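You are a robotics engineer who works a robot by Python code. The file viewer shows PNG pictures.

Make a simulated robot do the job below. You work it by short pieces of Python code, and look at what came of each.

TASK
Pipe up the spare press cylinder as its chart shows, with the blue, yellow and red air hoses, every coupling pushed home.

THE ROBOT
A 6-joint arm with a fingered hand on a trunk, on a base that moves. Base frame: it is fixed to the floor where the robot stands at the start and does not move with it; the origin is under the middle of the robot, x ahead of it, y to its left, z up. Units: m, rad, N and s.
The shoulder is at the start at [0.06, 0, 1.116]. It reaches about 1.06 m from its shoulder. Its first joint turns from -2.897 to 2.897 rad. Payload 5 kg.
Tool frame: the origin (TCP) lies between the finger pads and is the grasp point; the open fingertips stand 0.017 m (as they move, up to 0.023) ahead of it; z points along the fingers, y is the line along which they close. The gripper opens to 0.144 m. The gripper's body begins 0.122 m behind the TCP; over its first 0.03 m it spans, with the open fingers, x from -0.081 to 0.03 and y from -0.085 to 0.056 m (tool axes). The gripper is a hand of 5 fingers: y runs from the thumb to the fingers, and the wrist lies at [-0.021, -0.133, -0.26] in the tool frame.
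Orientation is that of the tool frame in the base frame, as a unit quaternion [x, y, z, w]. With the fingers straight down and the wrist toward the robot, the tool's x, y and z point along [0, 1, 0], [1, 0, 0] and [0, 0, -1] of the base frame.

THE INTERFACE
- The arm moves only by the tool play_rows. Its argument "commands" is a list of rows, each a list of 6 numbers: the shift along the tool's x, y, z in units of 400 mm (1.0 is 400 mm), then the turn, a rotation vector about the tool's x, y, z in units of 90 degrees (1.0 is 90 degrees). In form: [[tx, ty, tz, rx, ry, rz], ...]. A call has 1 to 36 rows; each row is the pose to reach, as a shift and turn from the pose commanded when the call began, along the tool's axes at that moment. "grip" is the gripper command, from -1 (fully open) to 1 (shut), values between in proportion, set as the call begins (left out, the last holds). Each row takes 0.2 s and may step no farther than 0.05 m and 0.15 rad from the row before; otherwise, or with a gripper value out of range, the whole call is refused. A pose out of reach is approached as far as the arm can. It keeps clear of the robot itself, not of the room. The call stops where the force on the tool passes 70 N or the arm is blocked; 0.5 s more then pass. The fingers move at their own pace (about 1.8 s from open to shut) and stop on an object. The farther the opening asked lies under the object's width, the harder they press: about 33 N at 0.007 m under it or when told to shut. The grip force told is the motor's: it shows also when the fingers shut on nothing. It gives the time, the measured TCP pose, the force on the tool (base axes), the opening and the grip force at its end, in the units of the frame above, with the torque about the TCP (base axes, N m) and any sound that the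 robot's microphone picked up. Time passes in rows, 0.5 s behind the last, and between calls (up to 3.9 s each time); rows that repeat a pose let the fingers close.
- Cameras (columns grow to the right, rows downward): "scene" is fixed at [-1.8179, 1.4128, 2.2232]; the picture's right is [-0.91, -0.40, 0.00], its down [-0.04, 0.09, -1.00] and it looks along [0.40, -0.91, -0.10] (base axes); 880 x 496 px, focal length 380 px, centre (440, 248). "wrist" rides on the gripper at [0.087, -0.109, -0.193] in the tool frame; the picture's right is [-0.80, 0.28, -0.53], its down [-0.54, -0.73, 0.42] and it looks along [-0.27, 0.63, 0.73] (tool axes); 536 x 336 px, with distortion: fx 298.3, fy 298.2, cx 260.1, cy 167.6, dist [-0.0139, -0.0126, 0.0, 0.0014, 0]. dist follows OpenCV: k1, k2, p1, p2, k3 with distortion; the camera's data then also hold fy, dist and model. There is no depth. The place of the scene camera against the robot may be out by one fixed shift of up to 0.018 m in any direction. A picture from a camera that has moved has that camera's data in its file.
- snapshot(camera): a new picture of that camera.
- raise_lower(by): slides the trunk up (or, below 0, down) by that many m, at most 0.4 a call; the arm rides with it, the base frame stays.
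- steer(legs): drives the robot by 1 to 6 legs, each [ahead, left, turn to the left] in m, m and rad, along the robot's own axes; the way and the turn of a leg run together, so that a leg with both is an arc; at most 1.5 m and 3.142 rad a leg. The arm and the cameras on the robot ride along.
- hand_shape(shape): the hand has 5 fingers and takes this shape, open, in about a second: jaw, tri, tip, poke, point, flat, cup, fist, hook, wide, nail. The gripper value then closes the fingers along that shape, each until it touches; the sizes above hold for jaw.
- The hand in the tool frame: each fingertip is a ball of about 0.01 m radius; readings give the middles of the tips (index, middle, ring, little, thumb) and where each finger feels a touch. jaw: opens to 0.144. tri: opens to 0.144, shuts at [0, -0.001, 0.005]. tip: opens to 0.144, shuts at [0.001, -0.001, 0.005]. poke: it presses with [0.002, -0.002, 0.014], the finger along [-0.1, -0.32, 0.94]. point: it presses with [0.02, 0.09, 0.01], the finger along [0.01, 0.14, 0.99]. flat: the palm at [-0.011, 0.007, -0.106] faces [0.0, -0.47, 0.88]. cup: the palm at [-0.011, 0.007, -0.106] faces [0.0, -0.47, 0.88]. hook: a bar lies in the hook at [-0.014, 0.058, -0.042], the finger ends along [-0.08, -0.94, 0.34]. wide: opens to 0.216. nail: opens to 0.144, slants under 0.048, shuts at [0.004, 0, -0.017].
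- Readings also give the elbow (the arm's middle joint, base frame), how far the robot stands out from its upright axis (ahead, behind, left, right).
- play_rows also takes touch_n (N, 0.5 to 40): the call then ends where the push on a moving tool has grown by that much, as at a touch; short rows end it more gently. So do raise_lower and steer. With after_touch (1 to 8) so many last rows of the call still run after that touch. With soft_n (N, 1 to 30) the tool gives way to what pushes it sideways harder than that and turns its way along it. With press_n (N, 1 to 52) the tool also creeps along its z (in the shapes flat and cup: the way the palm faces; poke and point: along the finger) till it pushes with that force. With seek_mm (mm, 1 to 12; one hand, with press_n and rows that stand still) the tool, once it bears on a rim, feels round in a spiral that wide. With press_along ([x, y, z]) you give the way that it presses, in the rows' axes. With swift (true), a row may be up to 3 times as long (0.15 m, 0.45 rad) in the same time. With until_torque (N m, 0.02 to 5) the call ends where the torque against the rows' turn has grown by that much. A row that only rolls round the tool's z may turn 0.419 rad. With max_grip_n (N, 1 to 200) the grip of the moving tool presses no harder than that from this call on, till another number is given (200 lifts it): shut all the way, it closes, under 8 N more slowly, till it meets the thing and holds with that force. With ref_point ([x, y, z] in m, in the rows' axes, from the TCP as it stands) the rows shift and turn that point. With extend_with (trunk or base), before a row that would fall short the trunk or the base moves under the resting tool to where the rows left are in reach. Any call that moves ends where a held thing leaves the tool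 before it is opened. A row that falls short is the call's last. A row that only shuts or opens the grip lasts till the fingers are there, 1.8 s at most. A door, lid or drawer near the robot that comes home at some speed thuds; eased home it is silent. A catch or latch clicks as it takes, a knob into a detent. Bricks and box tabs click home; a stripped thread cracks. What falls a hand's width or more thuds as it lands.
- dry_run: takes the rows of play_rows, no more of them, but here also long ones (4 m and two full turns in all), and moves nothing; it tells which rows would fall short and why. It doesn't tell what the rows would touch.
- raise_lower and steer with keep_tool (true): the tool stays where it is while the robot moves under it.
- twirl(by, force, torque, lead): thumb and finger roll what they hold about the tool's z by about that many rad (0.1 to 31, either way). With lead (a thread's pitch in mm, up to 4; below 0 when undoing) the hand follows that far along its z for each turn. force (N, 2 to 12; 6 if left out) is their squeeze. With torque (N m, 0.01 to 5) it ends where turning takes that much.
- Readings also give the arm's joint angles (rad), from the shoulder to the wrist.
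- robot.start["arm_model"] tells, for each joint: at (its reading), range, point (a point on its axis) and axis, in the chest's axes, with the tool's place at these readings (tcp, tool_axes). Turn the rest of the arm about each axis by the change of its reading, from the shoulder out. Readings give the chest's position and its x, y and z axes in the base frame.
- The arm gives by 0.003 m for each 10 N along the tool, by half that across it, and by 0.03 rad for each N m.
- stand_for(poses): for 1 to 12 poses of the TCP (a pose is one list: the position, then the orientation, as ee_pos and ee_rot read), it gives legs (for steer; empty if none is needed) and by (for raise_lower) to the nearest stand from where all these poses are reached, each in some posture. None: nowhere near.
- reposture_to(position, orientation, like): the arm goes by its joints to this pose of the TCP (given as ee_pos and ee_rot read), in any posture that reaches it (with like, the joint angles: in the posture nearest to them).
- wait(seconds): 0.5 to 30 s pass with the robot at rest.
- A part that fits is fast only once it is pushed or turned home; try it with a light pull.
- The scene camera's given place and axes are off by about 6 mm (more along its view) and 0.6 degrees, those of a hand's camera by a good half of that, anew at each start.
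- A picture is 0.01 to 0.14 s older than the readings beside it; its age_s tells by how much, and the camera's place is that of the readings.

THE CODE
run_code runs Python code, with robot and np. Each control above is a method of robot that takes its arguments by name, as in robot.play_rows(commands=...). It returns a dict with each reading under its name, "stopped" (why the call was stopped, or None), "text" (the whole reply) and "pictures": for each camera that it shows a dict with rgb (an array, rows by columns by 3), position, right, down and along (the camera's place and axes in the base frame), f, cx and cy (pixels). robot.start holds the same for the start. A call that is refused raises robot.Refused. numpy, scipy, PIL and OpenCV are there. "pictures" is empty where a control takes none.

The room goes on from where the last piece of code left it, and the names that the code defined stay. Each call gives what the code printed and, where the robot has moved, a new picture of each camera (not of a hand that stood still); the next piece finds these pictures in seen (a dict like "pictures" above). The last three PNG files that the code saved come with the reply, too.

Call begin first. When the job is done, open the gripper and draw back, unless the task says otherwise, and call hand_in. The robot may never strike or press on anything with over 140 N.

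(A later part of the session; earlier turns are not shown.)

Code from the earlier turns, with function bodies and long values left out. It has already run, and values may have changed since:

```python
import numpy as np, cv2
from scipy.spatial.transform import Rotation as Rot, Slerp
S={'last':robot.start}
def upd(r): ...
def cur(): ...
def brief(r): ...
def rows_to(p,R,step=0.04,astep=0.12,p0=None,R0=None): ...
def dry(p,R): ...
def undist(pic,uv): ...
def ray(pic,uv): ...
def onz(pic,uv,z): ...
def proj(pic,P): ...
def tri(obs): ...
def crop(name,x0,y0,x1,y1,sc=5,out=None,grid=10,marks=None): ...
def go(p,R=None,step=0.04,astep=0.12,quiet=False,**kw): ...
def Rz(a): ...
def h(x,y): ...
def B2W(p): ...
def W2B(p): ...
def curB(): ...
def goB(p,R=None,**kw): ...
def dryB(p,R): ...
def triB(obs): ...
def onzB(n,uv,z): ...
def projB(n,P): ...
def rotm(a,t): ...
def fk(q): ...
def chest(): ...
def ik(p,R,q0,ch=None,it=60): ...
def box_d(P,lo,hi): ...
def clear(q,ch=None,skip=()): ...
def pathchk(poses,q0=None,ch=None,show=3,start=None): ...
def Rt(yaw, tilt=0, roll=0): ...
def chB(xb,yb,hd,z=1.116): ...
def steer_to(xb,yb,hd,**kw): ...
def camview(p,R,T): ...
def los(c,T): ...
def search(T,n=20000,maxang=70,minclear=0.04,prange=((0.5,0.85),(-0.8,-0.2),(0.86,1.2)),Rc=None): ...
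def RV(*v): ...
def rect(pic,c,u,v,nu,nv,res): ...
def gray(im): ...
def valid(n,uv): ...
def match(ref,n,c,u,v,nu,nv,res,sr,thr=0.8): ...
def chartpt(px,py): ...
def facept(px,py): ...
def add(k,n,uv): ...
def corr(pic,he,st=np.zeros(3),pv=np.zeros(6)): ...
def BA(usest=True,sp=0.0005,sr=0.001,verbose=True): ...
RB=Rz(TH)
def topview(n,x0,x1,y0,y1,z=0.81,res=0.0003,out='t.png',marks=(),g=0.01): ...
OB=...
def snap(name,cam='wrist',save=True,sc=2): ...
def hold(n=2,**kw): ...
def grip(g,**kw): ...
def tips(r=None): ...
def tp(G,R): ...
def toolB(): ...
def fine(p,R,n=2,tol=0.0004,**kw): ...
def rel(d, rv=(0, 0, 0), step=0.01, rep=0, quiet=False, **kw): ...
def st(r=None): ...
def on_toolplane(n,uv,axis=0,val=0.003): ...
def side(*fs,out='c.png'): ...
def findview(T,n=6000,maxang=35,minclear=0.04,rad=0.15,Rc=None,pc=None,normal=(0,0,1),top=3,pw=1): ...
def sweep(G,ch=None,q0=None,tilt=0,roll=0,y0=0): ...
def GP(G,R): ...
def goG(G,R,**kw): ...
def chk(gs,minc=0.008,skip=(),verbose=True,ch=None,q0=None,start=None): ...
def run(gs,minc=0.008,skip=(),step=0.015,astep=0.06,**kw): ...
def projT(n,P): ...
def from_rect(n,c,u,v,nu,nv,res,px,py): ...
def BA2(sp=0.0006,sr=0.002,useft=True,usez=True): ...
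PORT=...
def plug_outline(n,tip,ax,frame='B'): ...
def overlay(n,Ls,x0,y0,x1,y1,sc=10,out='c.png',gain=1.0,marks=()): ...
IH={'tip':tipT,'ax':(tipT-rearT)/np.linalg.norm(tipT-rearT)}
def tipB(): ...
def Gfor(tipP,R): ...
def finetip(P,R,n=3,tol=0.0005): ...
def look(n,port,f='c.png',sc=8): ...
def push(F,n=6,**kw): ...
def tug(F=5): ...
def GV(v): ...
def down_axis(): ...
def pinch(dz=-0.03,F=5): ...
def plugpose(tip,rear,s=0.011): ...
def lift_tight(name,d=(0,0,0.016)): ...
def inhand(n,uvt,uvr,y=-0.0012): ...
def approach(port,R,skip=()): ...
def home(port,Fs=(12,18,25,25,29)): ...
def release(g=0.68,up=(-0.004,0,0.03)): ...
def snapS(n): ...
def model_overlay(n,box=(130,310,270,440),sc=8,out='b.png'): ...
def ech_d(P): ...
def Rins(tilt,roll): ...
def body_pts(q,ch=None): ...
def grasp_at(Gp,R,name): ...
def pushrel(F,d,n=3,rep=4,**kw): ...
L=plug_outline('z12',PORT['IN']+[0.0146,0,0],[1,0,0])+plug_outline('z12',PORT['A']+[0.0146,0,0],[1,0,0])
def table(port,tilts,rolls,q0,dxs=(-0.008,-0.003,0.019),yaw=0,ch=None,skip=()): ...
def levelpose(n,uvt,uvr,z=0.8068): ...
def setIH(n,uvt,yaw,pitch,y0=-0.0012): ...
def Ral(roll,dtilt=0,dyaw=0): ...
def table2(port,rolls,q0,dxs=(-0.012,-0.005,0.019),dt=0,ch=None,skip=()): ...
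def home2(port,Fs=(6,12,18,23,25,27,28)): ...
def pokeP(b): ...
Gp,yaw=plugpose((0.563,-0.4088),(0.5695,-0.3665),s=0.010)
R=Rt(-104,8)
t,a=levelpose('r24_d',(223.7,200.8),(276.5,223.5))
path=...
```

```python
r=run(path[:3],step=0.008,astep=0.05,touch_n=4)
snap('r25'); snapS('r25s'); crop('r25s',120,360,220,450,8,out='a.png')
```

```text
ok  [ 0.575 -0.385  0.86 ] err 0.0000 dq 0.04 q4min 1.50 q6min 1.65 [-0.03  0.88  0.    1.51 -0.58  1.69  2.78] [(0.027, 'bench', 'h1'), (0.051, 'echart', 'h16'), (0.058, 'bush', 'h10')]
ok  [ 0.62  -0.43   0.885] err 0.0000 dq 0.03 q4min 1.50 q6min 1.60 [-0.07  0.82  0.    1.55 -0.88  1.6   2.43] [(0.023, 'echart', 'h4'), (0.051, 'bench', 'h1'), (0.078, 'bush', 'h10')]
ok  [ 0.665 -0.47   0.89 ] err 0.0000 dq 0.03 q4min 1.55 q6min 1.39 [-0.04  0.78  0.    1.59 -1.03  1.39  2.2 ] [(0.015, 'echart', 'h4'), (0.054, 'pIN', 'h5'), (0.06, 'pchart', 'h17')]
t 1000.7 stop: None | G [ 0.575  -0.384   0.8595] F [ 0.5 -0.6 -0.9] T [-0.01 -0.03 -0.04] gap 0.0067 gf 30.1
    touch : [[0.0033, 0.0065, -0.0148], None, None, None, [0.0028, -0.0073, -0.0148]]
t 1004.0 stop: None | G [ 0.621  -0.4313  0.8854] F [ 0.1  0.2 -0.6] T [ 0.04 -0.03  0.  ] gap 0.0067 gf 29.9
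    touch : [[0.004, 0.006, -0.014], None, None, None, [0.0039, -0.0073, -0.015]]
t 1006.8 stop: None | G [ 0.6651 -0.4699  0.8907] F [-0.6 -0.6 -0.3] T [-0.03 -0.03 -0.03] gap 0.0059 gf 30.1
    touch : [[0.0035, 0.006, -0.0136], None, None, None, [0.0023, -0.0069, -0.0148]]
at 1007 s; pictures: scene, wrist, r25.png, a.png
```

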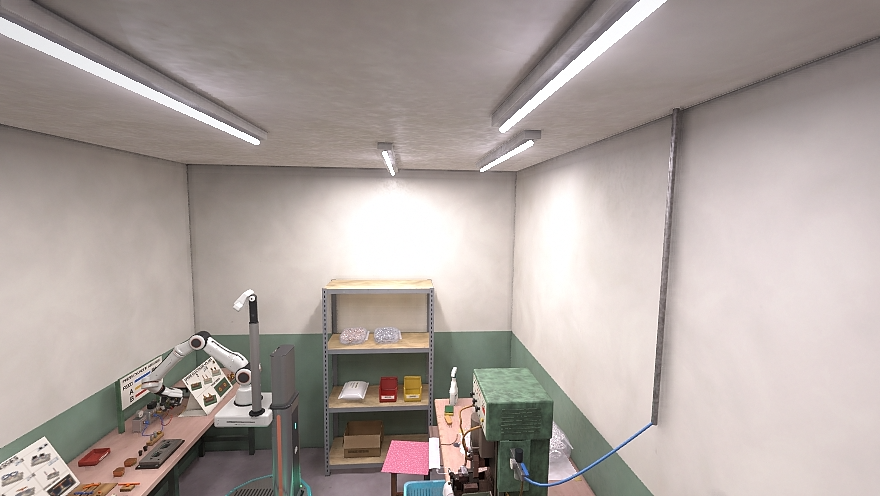

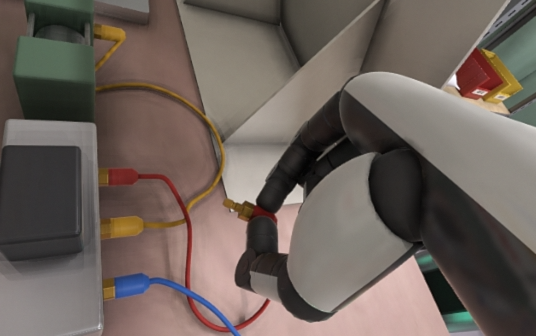

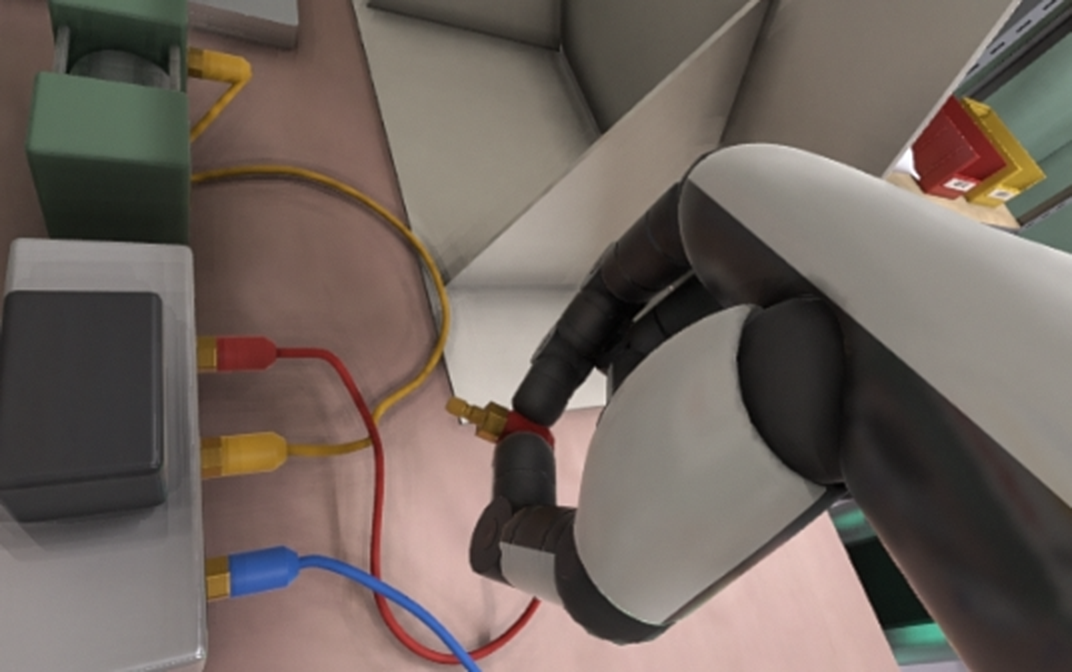

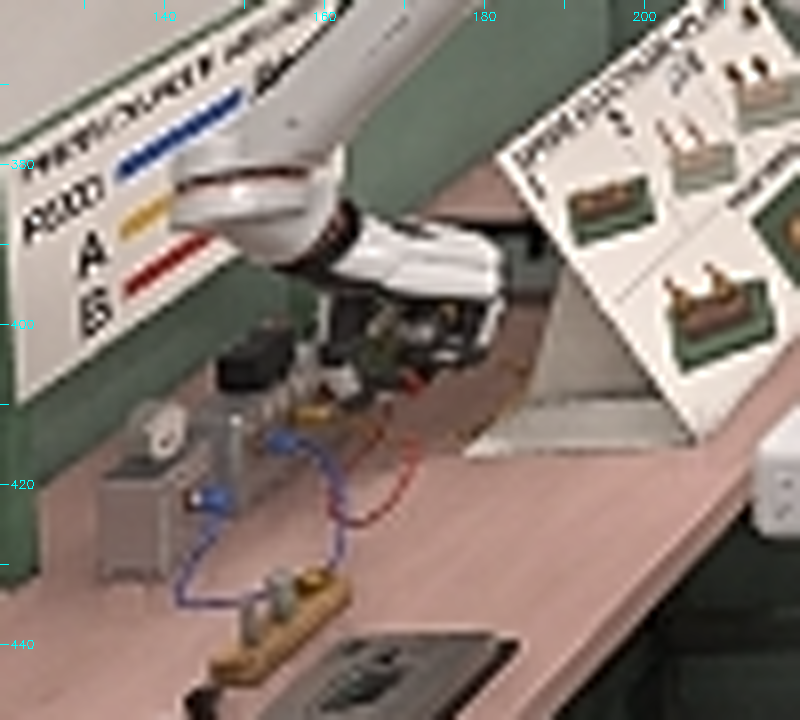

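```python
r=run(path[3:],step=0.008,astep=0.05,touch_n=4)
snap('r26'); snapS('r26s'); crop('r26s',120,360,220,450,8,out='d.png');tips()
overlay('r24_d',plug_outline('r24_d',t,a,'T'),214,186,284,234,12,out='a.png',gain=1.8)
overlay('r26',plug_outline('r26',t,a,'T'),214,186,284,234,12,out='b.png',gain=1.8);side('a.png','b.png')
```

```text
ok  [ 0.71  -0.52   0.895] err 0.0000 dq 0.04 q4min 1.57 q6min 1.19 [ 0.04  0.78  0.    1.57 -1.12  1.19  1.97] [(0.028, 'echart', 'h11'), (0.033, 'pA', 'h1'), (0.036, 'pchart', 'h17')]
ok  [ 0.722 -0.575  0.895] err 0.0000 dq 0.07 q4min 1.58 q6min 0.98 [ 0.16  0.77  0.    1.58 -1.12  0.98  1.84] [(0.024, 'echart', 'h15'), (0.033, 'pB', 'h1'), (0.037, 'valve', 'h1')]
ok  [ 0.724 -0.608  0.878] err 0.0000 dq 0.05 q4min 1.57 q6min 0.88 [ 0.22  0.8   0.    1.57 -1.12  0.88  1.83] [(0.021, 'echart', 'wrist2'), (0.031, 'pUP', 'h2'), (0.034, 'cyl', 'h3')]
t 1010.0 stop: None | G [ 0.7092 -0.5201  0.8946] F [-0.9  0.6 -0.6] T [-0.01  0.02  0.02] gap 0.0059 gf 29.6
    touch : [[0.0032, 0.006, -0.0137], None, None, None, [0.0028, -0.0071, -0.0149]]
t 1012.9 stop: None | G [ 0.7228 -0.5742  0.8953] F [-0.3 -0.1  0.3] T [0.06 0.03 0.  ] gap 0.0059 gf 30.4
    touch : [[0.0044, 0.0064, -0.0141], None, None, None, [0.0041, -0.0074, -0.0153]]
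t 1014.8 stop: None | G [ 0.7252 -0.6077  0.8763] F [ 0.  -0.1 -0.3] T [-0.04 -0.    0.  ] gap 0.0059 gf 30.1
    touch : [[0.0035, 0.0057, -0.0137], None, None, None, [0.0047, -0.0069, -0.015]]
gap 0.0059 gf 30.1 index [ 0.0044  0.0111 -0.0158] thumb [ 0.0028 -0.0142 -0.0189] mid [ 0.0036 -0.0016 -0.0174] {'touch': [[0.0035, 0.0057, -0.0137], None, None, None, [0.0047, -0.0069, -0.015]]}
at 1015 s; pictures: scene, wrist, r26.png, d.png, c.png
```

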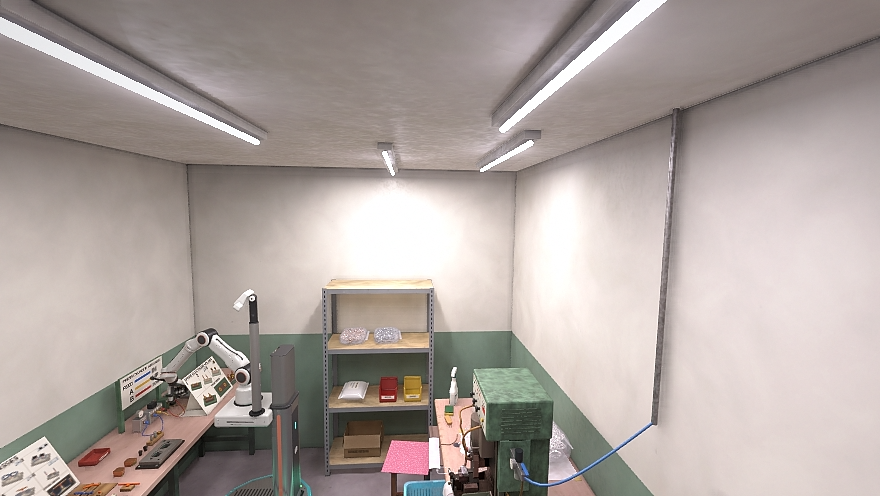

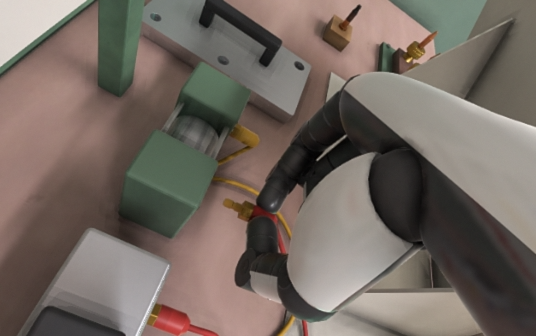

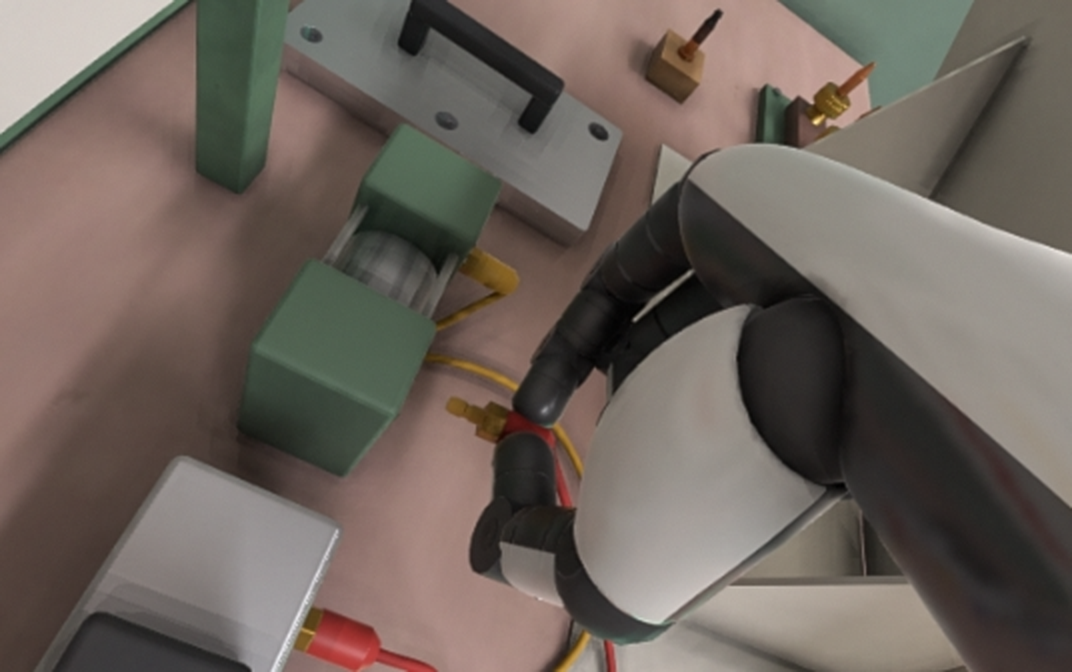

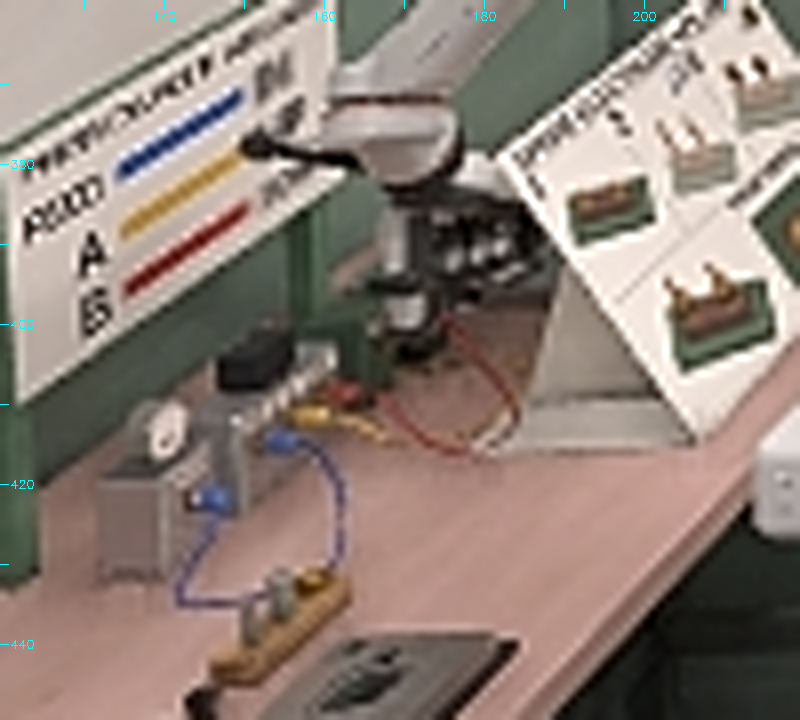

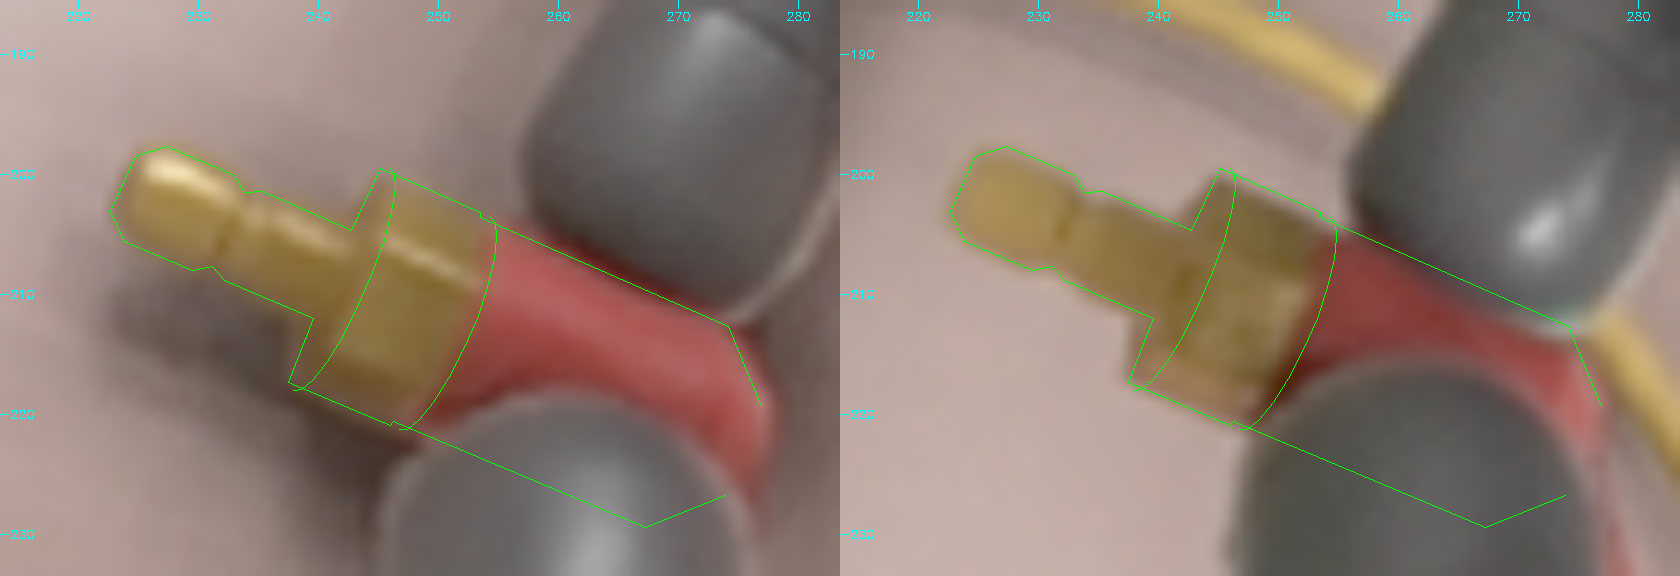

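```python
setIH('r26',(223.5,200.8),-4.0,9.3,y0=-0.0009)
RD=Ral(3,dtilt=0,dyaw=1.5)
q=np.array(S['last']['joint angles']);P=PORT['DOWN']
for dx in (-0.011,-0.006,0.02):
    q,e=ik(B2W(P+[dx,0,0]-RD.apply(IH['tip'])),RB*RD,q);print(dx,clear(q)[:5])
run([(Gfor(P+[-0.010,0,0.003],RD),RD),(Gfor(P+[-0.007,0,0],RD),RD)],step=0.006,minc=0.004)
finetip(P+[-0.006,0,0],RD)
look('r27','DOWN','a.png')
r=rel((0.016,0,0),step=0.0015,touch_n=2.5)
look('r28','DOWN','b.png');side('a.png','b.png')
```

```text
tip [ 0.0347 -0.0032 -0.0082] at pinch [ 0.0045 -0.0011 -0.0132]
-0.011 [(0.006, 'echart', 'wrist2'), (0.014, 'pUP', 'h3'), (0.021, 'pB', 'h6'), (0.031, 'cyl', 'h3'), (0.032, 'valve', 'h6')]
-0.006 [(0.011, 'echart', 'wrist2'), (0.011, 'pUP', 'h3'), (0.019, 'pB', 'h6'), (0.026, 'cyl', 'h3'), (0.027, 'valve', 'h6')]
0.02 [(-0.0, 'cyl', 'h3'), (0.002, 'valve', 'h6'), (0.009, 'pUP', 'h3'), (0.01, 'sol', 'h7'), (0.017, 'pB', 'h6')]
ok  [ 0.728 -0.609  0.857] err 0.0000 dq 0.08 q4min 1.58 q6min 0.78 [ 0.23  0.83  0.    1.6  -1.17  0.78  1.97] [(0.008, 'echart', 'wrist2'), (0.016, 'pUP', 'h3'), (0.022, 'pB', 'h6')]
ok  [ 0.731 -0.609  0.854] err 0.0000 dq 0.01 q4min 1.59 q6min 0.78 [ 0.23  0.84  0.    1.59 -1.17  0.78  1.97] [(0.009, 'echart', 'wrist2'), (0.012, 'pUP', 'h3'), (0.019, 'pB', 'h6')]
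t 1016.0 stop: None | G [ 0.7284 -0.6089  0.8563] F [ 0.4  0.  -0.2] T [-0.03 -0.03  0.  ] gap 0.0059 gf 30.2
    touch : [[0.004, 0.0064, -0.0144], None, None, None, [0.0037, -0.0064, -0.0156]]
t 1016.7 stop: None | G [ 0.7311 -0.6091  0.8548] F [-0.5  0.1  0.1] T [ 0.02 -0.    0.  ] gap 0.0059 gf 30.1
    touch : [[0.0038, 0.0056, -0.0142], None, None, None, [0.0042, -0.0077, -0.0146]]
tip [ 0.7643 -0.607   0.8494] err mm [-0.3  0.7 -0.6] axis [1.    0.024 0.007]
tip-port mm [-6.3  0.7 -0.6]
t 1021.1 stop: stopped in row 10: the force on the tool changed by as much as was asked; the commanded pose now lies on the row's line, as far along as the tool got | G [ 0.7424 -0.6075  0.8538] F [ 0.1 -0.9  1.1] T [0.   0.   0.01] gap 0.006 gf 30.1
    touch : [[0.004, 0.0064, -0.0126], None, None, None, [0.0048, -0.0071, -0.014]]
    stopped in row 10 : the force on the tool changed by as much as was asked; the commanded pose now lies on the row's line, as far along as the tool got
tip-port mm [ 4.5 -0.3 -0.4]
at 1021 s; pictures: scene, wrist, c.png
```

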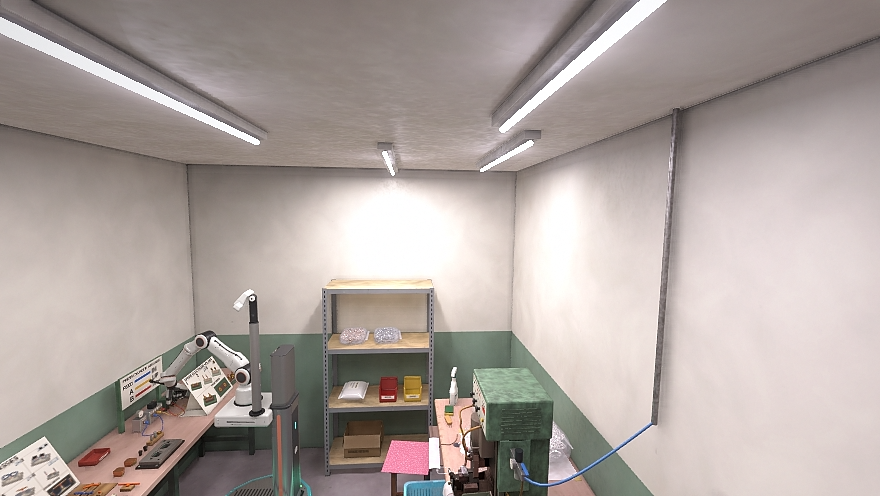

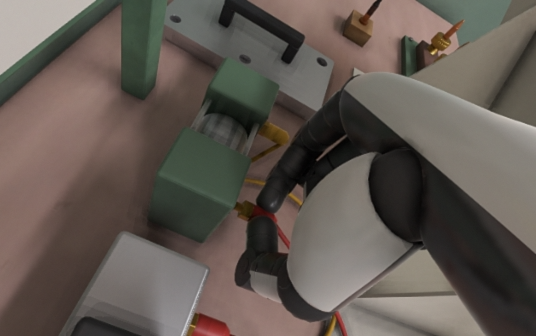

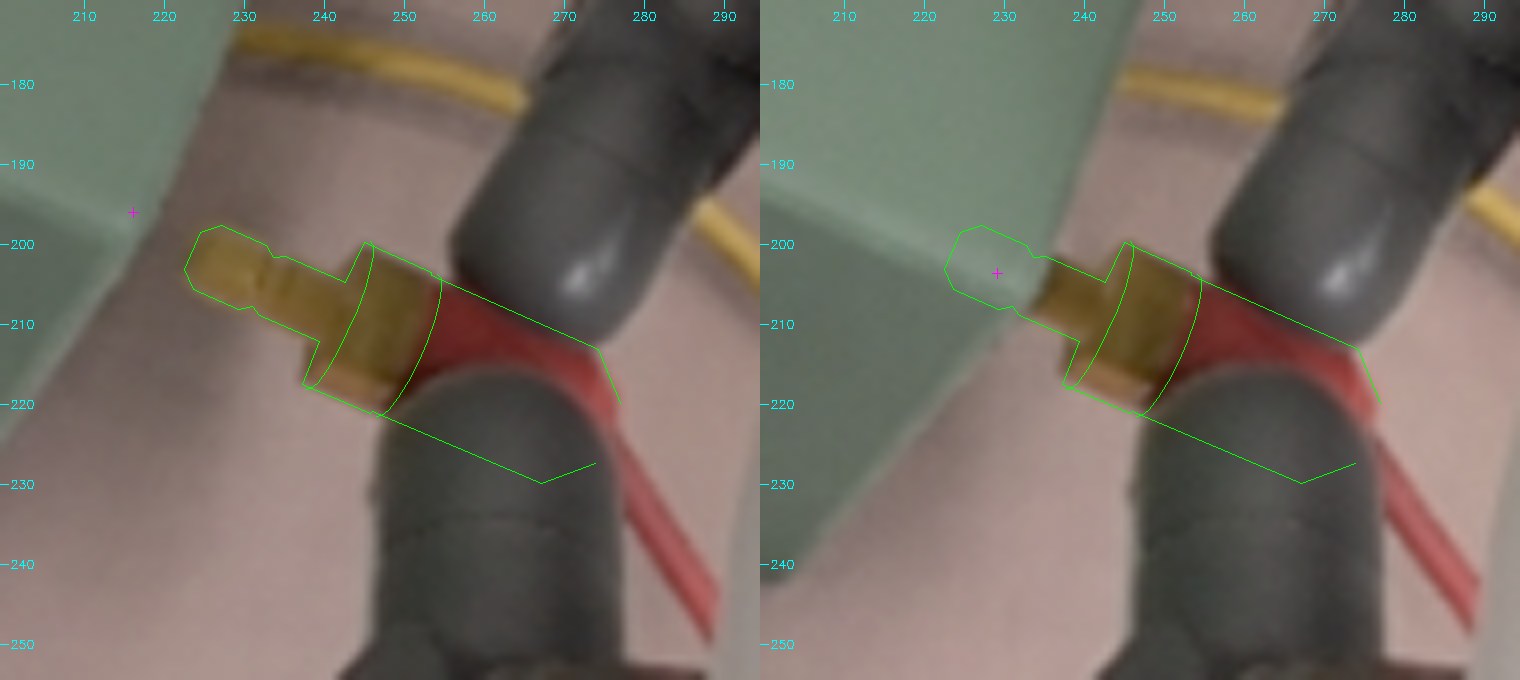

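```python
r=home2('DOWN',(6,12,18,23,25))
look('r29','DOWN','c.png')
```

```text
6 F [-5.   0.4  0.8] depth mm [ 4.7  0.1 -0.7] gap 0.0056 [[0.0047, 0.0057, -0.0134], None, None, None, [0.0055, -0.007, -0.0143]] None None
12 F [-9.  -0.5  2.2] depth mm [ 7.4 -0.6 -1.1] gap 0.0056 [[0.0051, 0.0055, -0.0132], None, None, None, [0.004, -0.0068, -0.0135]] None None
18 F [-16.6   0.4   2.8] depth mm [ 8.9 -0.2  0.3] gap 0.0055 [[0.0043, 0.0064, -0.0134], None, None, None, [0.0035, -0.0062, -0.0137]] None None
23 F [-19.1   0.2   2.9] depth mm [13.7  0.4 -0.3] gap 0.0046 [[0.0035, 0.0062, -0.0116], None, None, None, [0.0002, -0.0062, -0.0129]] None None
25 F [-23.2  -0.4   3.5] depth mm [16.4 -0.3  0.9] gap 0.0048 [[0.0027, 0.006, -0.011], None, None, None, [-0.0025, -0.0064, -0.0121]] None None
tip-port mm [16.4 -0.3  0.9]
at 1029 s; pictures: scene, wrist, c.png
```

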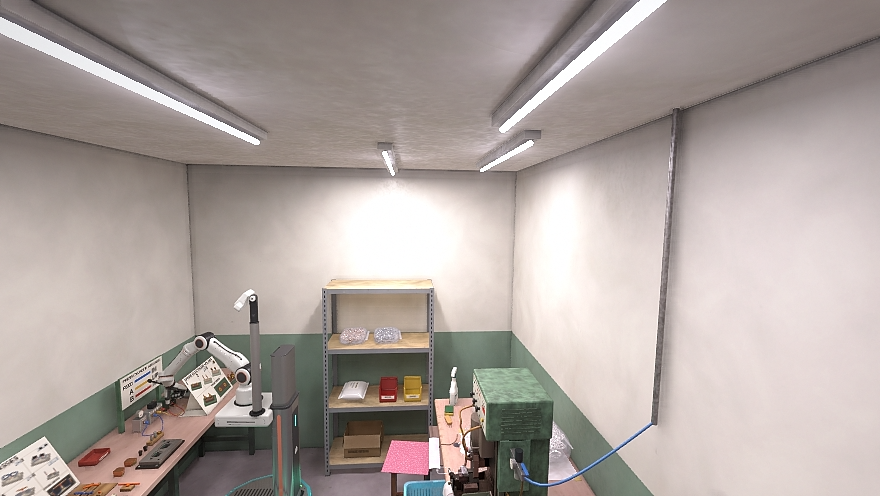

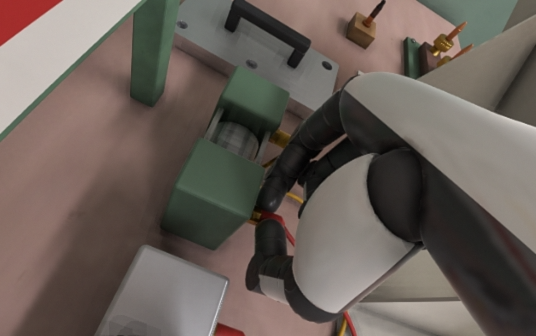

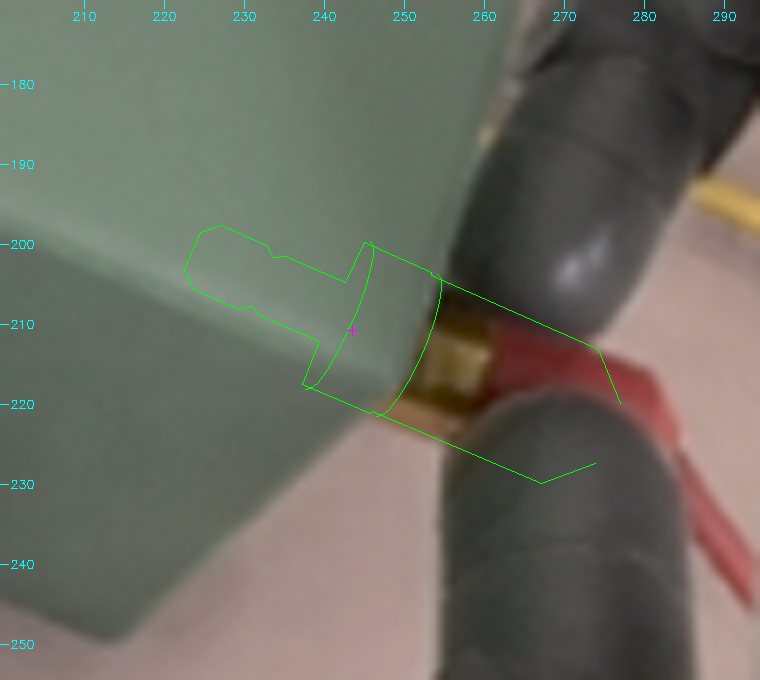

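```python
r=home2('DOWN',(26,27,28))
look('r30','DOWN','c.png');tips()
```

```text
26 F [-25.1  -0.3   2.4] depth mm [17.6 -0.2  1. ] gap 0.0045 [[0.0038, 0.0062, -0.0111], None, None, None, [-0.0014, -0.006, -0.0131]] None None
27 F [-26.3  -0.4   2.4] depth mm [18.  -1.2  1.2] gap 0.0044 [[0.0028, 0.0064, -0.0115], None, None, None, [-0.0036, -0.0059, -0.0125]] None None
28 F [-27.    0.2   1.8] depth mm [20.2 -0.2  2.3] gap 0.0043 [[0.0038, 0.0057, -0.0106], None, None, None, [-0.0032, -0.0045, -0.0136]] None None
tip-port mm [20.2 -0.2  2.3]
gap 0.0043 gf 30.5 index [ 0.0049  0.0131 -0.016 ] thumb [-0.0042 -0.0126 -0.0192] mid [ 0.0004  0.0003 -0.0176] {'touch': [[0.0038, 0.0057, -0.0106], None, None, None, [-0.0032, -0.0045, -0.0136]]}
at 1034 s; pictures: scene, wrist, c.png
```

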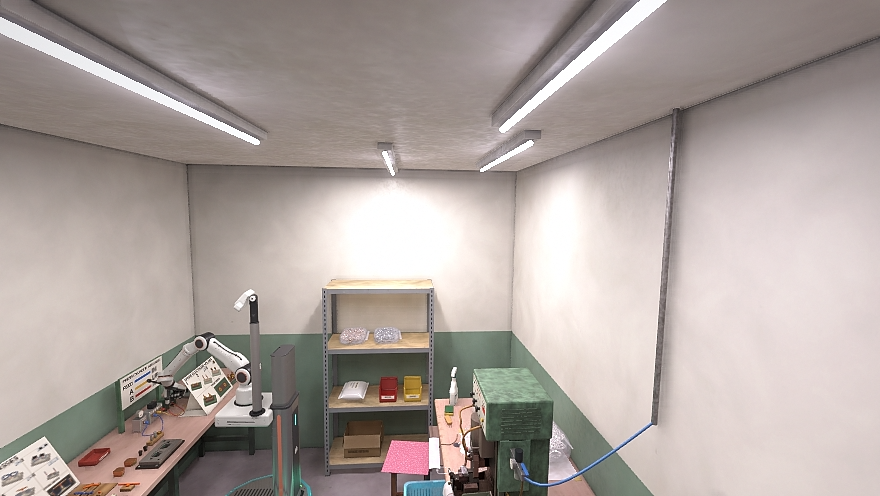

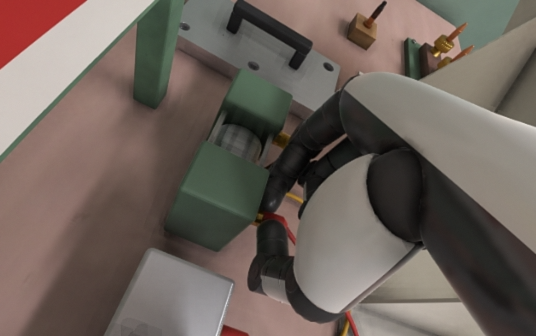

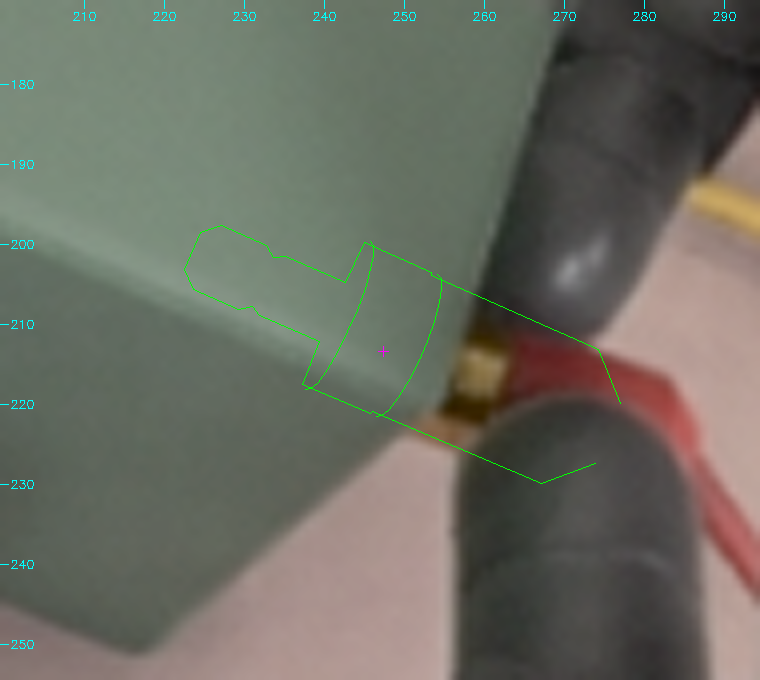

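```python
def moment(port,n=3):
    Fs=[];Ts=[]
    for i in range(n):
        r=hold(2);Fs.append(W2B(r.get('mean force') or r['wrist_force']));Ts.append(W2B(r['ft_torque']))
    F=np.mean(Fs,0);T=np.mean(Ts,0);p,R=curB();M=T+np.cross(p-(PORT[port]+[0.006,0,0]),F)
    print('F',F.round(1),'T',T.round(3),'M at port',M.round(3),r.get('heard'),r['finger_gap']);return F,M
F,M=moment('DOWN')
snap('r31',save=False)
overlay('r31',plug_outline('r31',PORT['DOWN']+[0.0146,0,0],[1,0,0])+plug_outline('r31',PORT['B']+[0.0146,0,0],[1,0,0]),210,180,310,260,10,out='b.png',gain=1.7)
```

```text
F [-28.1  -0.2   2.5] T [-0.003 -0.35  -0.18 ] M at port [-0.009  0.049 -0.211] None 0.0043
at 1036 s; pictures: scene, wrist, b.png
```

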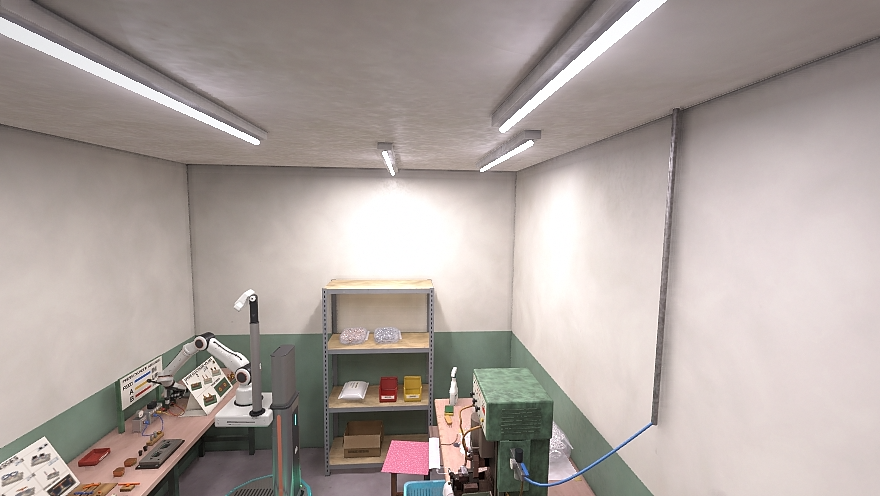

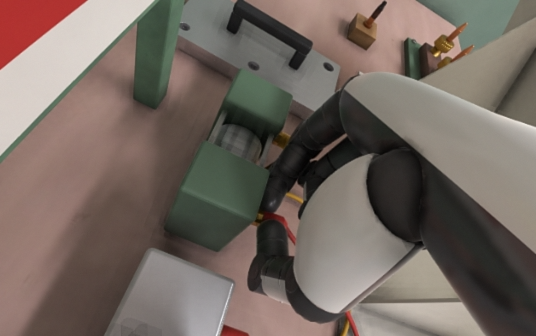

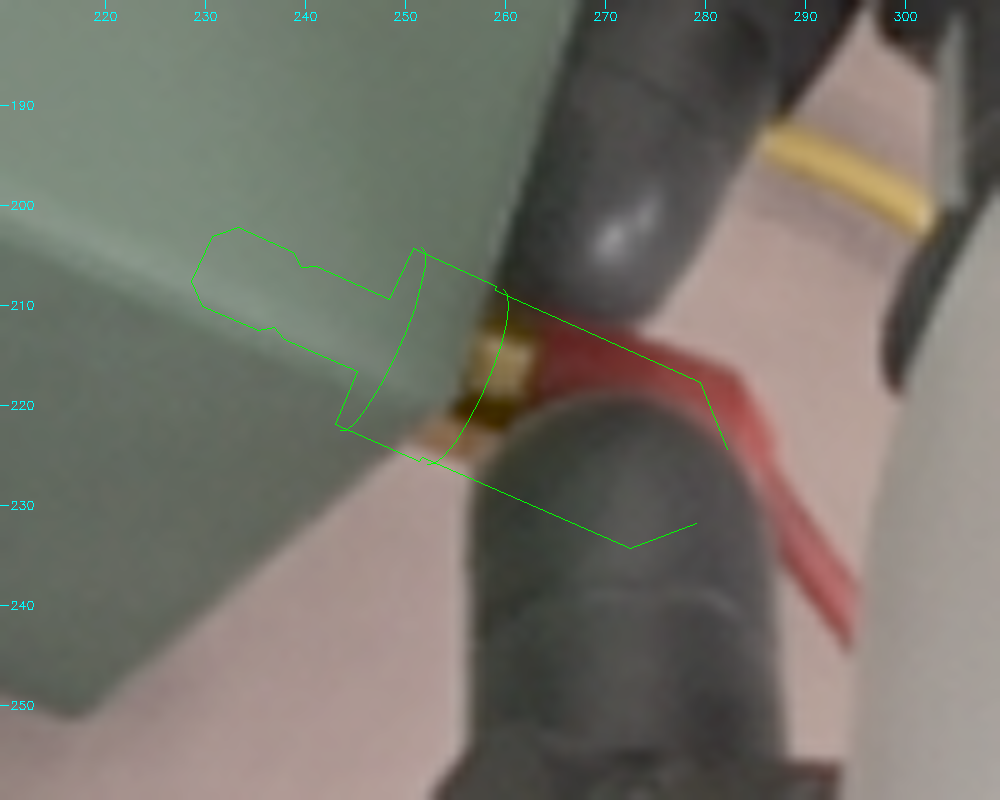

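```python
p0,R0=curB();piv=np.array([0.002,0,-0.012]);off=R0.apply(piv)
rot=Rz(-5);d=off-rot.apply(off)+np.array([0,0.0015,0.0003])
r=rel(d,rv=(0,0,-5),step=np.linalg.norm(d)/6+1e-9,rep=5,press_n=27,press_along=list(R0.inv().apply([1,0,0])));print(r.get('heard'));tips()
F,M=moment('DOWN',1)
snap('r32',save=False)
overlay('r32',plug_outline('r32',PORT['DOWN']+[0.0146,0,0],[1,0,0]),210,180,310,260,10,out='b.png',gain=1.7)
```

```text
t 1038.0 stop: None | G [ 0.7634 -0.6077  0.8566] F [-25.9   0.1   1.7] T [-0.02 -0.31 -0.12] gap 0.0041 gf 30.2
    mean force : [-23.34, -12.38, 2.35]
    touch : [[0.0034, 0.0063, -0.0116], None, None, None, [-0.0008, -0.0065, -0.0117]]
    heard : snap
snap
gap 0.0041 gf 30.2 index [ 0.0052  0.0123 -0.0153] thumb [-0.0042 -0.0126 -0.0192] mid [ 0.0005 -0.0001 -0.0172] {'touch': [[0.0034, 0.0063, -0.0116], None, None, None, [-0.0008, -0.0065, -0.0117]]}
F [-27.    0.3   2.3] T [-0.054 -0.289 -0.11 ] M at port [-0.05   0.04  -0.111] None 0.0041
at 1039 s; pictures: scene, wrist, b.png
```

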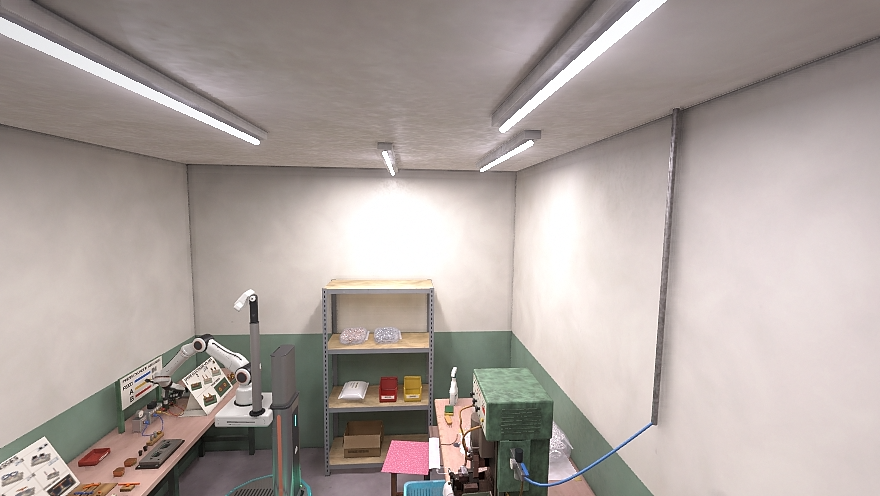

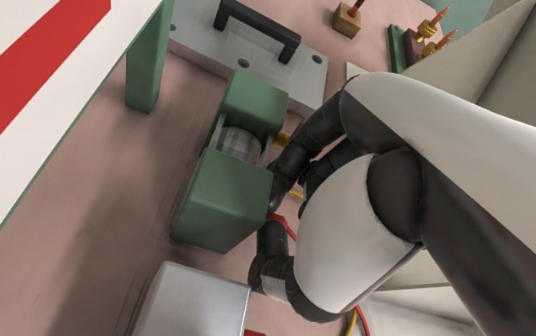

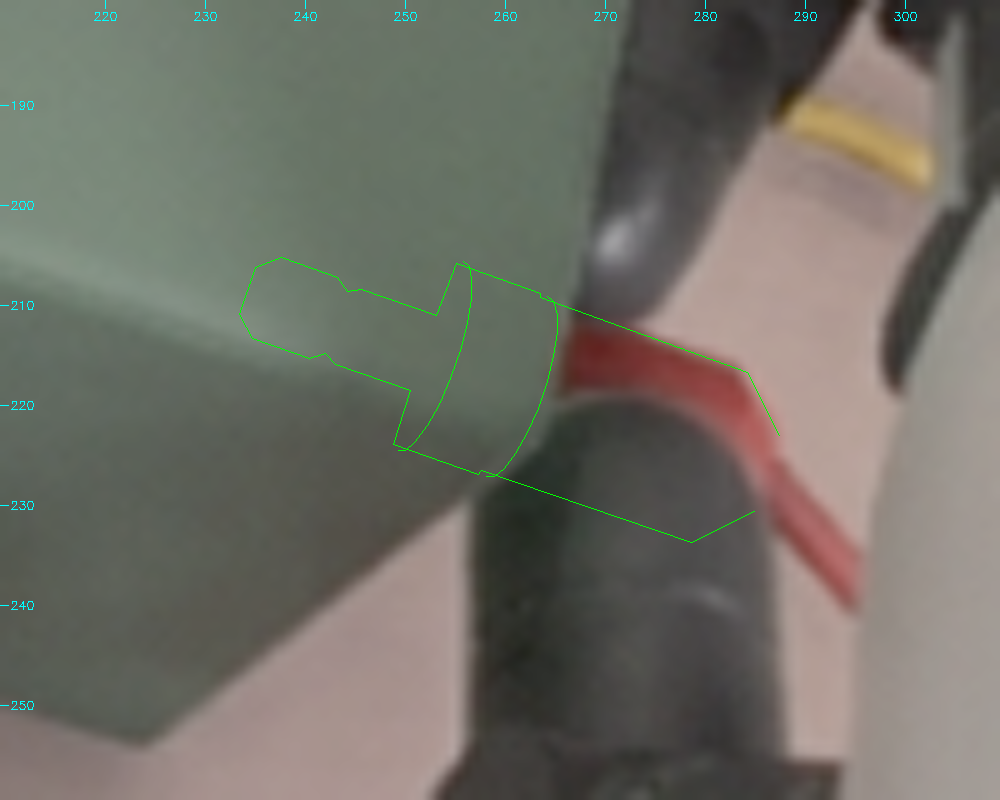

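```python
r=rel((-0.005,0,0),step=0.002,rep=2)
p0,R0=curB();off=R0.apply(piv);rot=Rz(4);d=off-rot.apply(off)
r=rel(d,rv=(0,0,4),step=np.linalg.norm(d)/3+1e-9,rep=2)
tug(5)
release(g=0.8,up=(-0.010,0,0.025))
OB['pDOWN']=([0.743,-0.615,0.842],[0.772,-0.601,0.858])
r=run([(np.array([0.734,-0.60,0.93]),Rt(-2,5,3))],step=0.012,minc=0.006,touch_n=5)
snap('r33')
```

```text
t 1039.6 stop: None | G [ 0.763  -0.6077  0.8569] F [-18.    0.9  -0.1] T [-0.02 -0.21 -0.12] gap 0.0039 gf 29.9
    mean force : [-15.25, -7.97, -1.35]
    touch : [[0.0037, 0.0056, -0.0112], None, None, None, [-0.0016, -0.0067, -0.0126]]
t 1040.7 stop: None | G [ 0.7617 -0.6087  0.8566] F [-17.   -0.5   1.2] T [ 0.04 -0.22 -0.19] gap 0.0038 gf 30.3
    mean force : [-15.15, -9.2, 0.68]
    touch : [[0.0025, 0.0059, -0.0112], None, None, None, [-0.0039, -0.0045, -0.0131]]
Fx -9.8 G [ 0.7608 -0.6068  0.8565] None None
Fx -3.3 G [ 0.7595 -0.6078  0.8568] None None
Fx 0.4 G [ 0.7593 -0.6077  0.8571] None None
Fx 3.0 G [ 0.7593 -0.6078  0.8573] None None
Fx 5.4 G [ 0.7593 -0.6066  0.8555] None None
gap 0.0153 gf 0.1 index [ 0.004   0.0178 -0.0158] thumb [ 0.0022 -0.0183 -0.0177] mid [ 0.0031 -0.0003 -0.0168] {}
t 1048.6 stop: None | G [ 0.7487 -0.6062  0.8814] F [-0.1 -0.2 -0.5] T [-0.03  0.01 -0.01] gap 0.0147 gf 0.0
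ok  [ 0.734 -0.6    0.93 ] err 0.0000 dq 0.07 q4min 1.53 q6min 0.90 [ 0.2   0.73  0.    1.53 -1.06  0.98  1.68] [(0.016, 'cyl', 'h1'), (0.019, 'echart', 'h13'), (0.025, 'valve', 'h5')]
t 1051.0 stop: None | G [ 0.7351 -0.6007  0.9318] F [0.3 0.2 0.9] T [-0.   -0.01  0.  ] gap 0.0147 gf 0.2
at 1051 s; pictures: scene, wrist, r33.png
```

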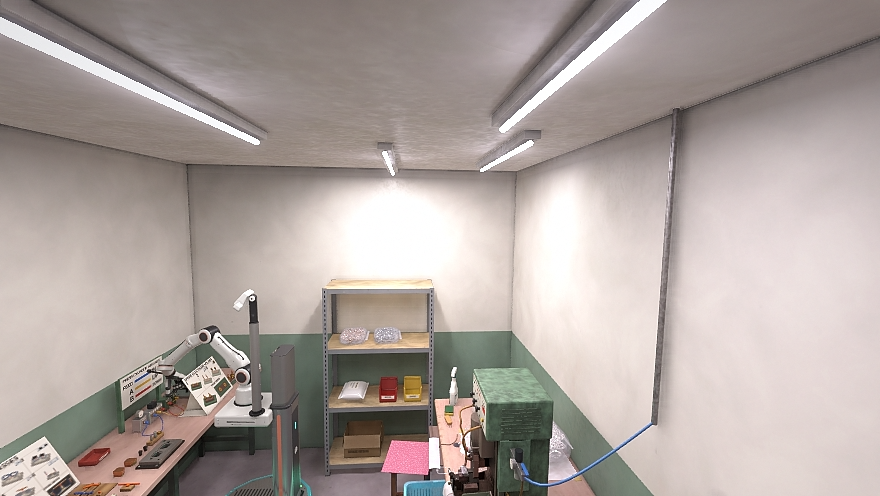

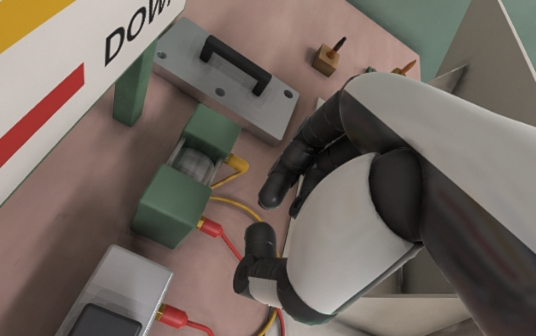

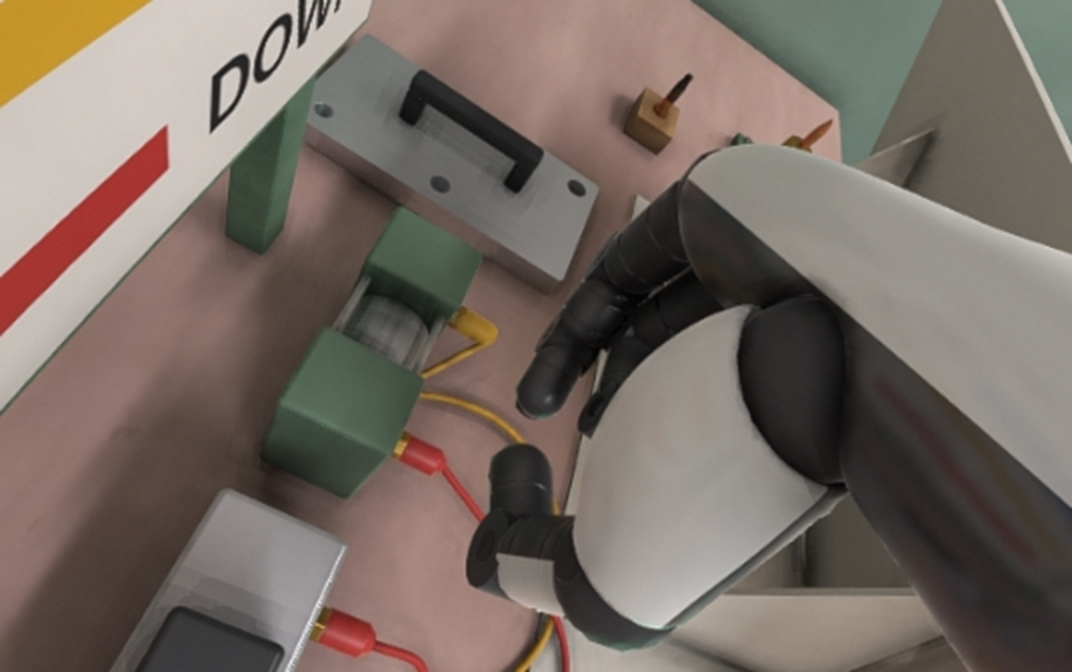

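```python
r=run([(np.array([0.73,-0.50,0.97]),Rt(0,4,2)),(np.array([0.68,-0.40,1.0]),Rt(0,8,0)),(np.array([0.60,-0.39,1.03]),Rt(8,8,0))],step=0.015,minc=0.008)
snap('v0',sc=3)
L=sum([plug_outline('v0',PORT[k]+[0.0146,0,0],[1,0,0]) for k in PORT],[])
overlay('v0',L,10,50,240,250,6,out='a.png',gain=1.2)
```

```text
ok  [ 0.73 -0.5   0.97] err 0.0000 dq 0.03 q4min 1.55 q6min 0.99 [ 0.04  0.62  0.    1.61 -1.07  1.11  1.7 ] [(0.013, 'echart', 'h11'), (0.037, 'pchart', 'h17'), (0.043, 'sol', 'h1')]
BAD [ 0.68 -0.4   1.  ] err 0.0000 dq 0.04 q4min 1.65 q6min 1.12 [-0.16  0.44  0.    1.85 -1.13  1.17  1.94] [(0.007, 'echart', 'h11'), (0.05, 'pchart', 'h17'), (0.06, 'postL', 'h17')]
ok  [ 0.6  -0.39  1.03] err 0.0000 dq 0.07 q4min 1.91 q6min 1.07 [-0.19  0.16  0.    2.15 -1.15  1.07  1.92] [(0.034, 'echart', 'h3'), (0.119, 'gauge', 'h1'), (0.128, 'pchart', 'h16')]
Traceback (most recent call last):
  File "code179", line 1, in <module>
    r=run([(np.array([0.73,-0.50,0.97]),Rt(0,4,2)),(np.array([0.68,-0.40,1.0]),Rt(0,8,0)),(np.array([0.60,-0.39,1.03]),Rt(8,8,0))],step=0.015,minc=0.008)
  File "code46", line 15, in run
    assert chk(gs,minc,skip),'path not clear'
           ~~~^^^^^^^^^^^^^^
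AssertionError: path not clear
at 1051 s; pictures: none, as the robot has not moved
```

```python
r=run([(np.array([0.734,-0.50,0.97]),Rt(0,4,2)),(np.array([0.725,-0.40,1.0]),Rt(0,5,0)),(np.array([0.66,-0.37,1.02]),Rt(3,8,0)),(np.array([0.59,-0.39,1.03]),Rt(8,8,0))],step=0.015,minc=0.010)
snap('v0',sc=3)
L=sum([plug_outline('v0',PORT[k]+[0.0146,0,0],[1,0,0]) for k in PORT],[])
overlay('v0',L,10,50,240,250,6,out='a.png',gain=1.2)
```

```text
ok  [ 0.734 -0.5    0.97 ] err 0.0000 dq 0.03 q4min 1.55 q6min 0.99 [ 0.04  0.63  0.    1.6  -1.07  1.12  1.69] [(0.017, 'echart', 'h11'), (0.037, 'pchart', 'h17'), (0.041, 'sol', 'h1')]
ok  [ 0.725 -0.4    1.   ] err 0.0000 dq 0.03 q4min 1.61 q6min 1.14 [-0.15  0.57  0.    1.63 -1.11  1.27  1.78] [(0.017, 'echart', 'h11'), (0.039, 'pchart', 'h17'), (0.048, 'postL', 'h17')]
ok  [ 0.66 -0.37  1.02] err 0.0000 dq 0.08 q4min 1.71 q6min 1.19 [-0.22  0.35  0.    1.91 -1.13  1.19  1.92] [(0.067, 'echart', 'h10'), (0.077, 'pchart', 'h16'), (0.081, 'gauge', 'h1')]
ok  [ 0.59 -0.39  1.03] err 0.0000 dq 0.07 q4min 1.98 q6min 1.07 [-0.2   0.14  0.    2.18 -1.16  1.07  1.93] [(0.036, 'echart', 'h3'), (0.145, 'gauge', 'h0'), (0.163, 'pchart', 'h16')]
t 1053.1 stop: None | G [ 0.7333 -0.4993  0.97  ] F [ 0.7 -0.5 -0.9] T [ 0.01  0.05 -0.01] gap 0.0147 gf 0.1
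t 1055.1 stop: None | G [ 0.7228 -0.4008  0.9988] F [-0.  -0.1 -0.5] T [-0.05 -0.04  0.03] gap 0.0147 gf 0.1
t 1056.6 stop: None | G [ 0.6606 -0.3669  1.0223] F [-0.2  0.  -0.7] T [-0.03  0.04  0.  ] gap 0.0147 gf 0.0
t 1058.0 stop: None | G [ 0.5903 -0.3917  1.0276] F [-0.3 -0.4  0. ] T [ 0.02  0.02 -0.01] gap 0.0147 gf 0.0
at 1058 s; pictures: scene, wrist, v0.png, a.png
```

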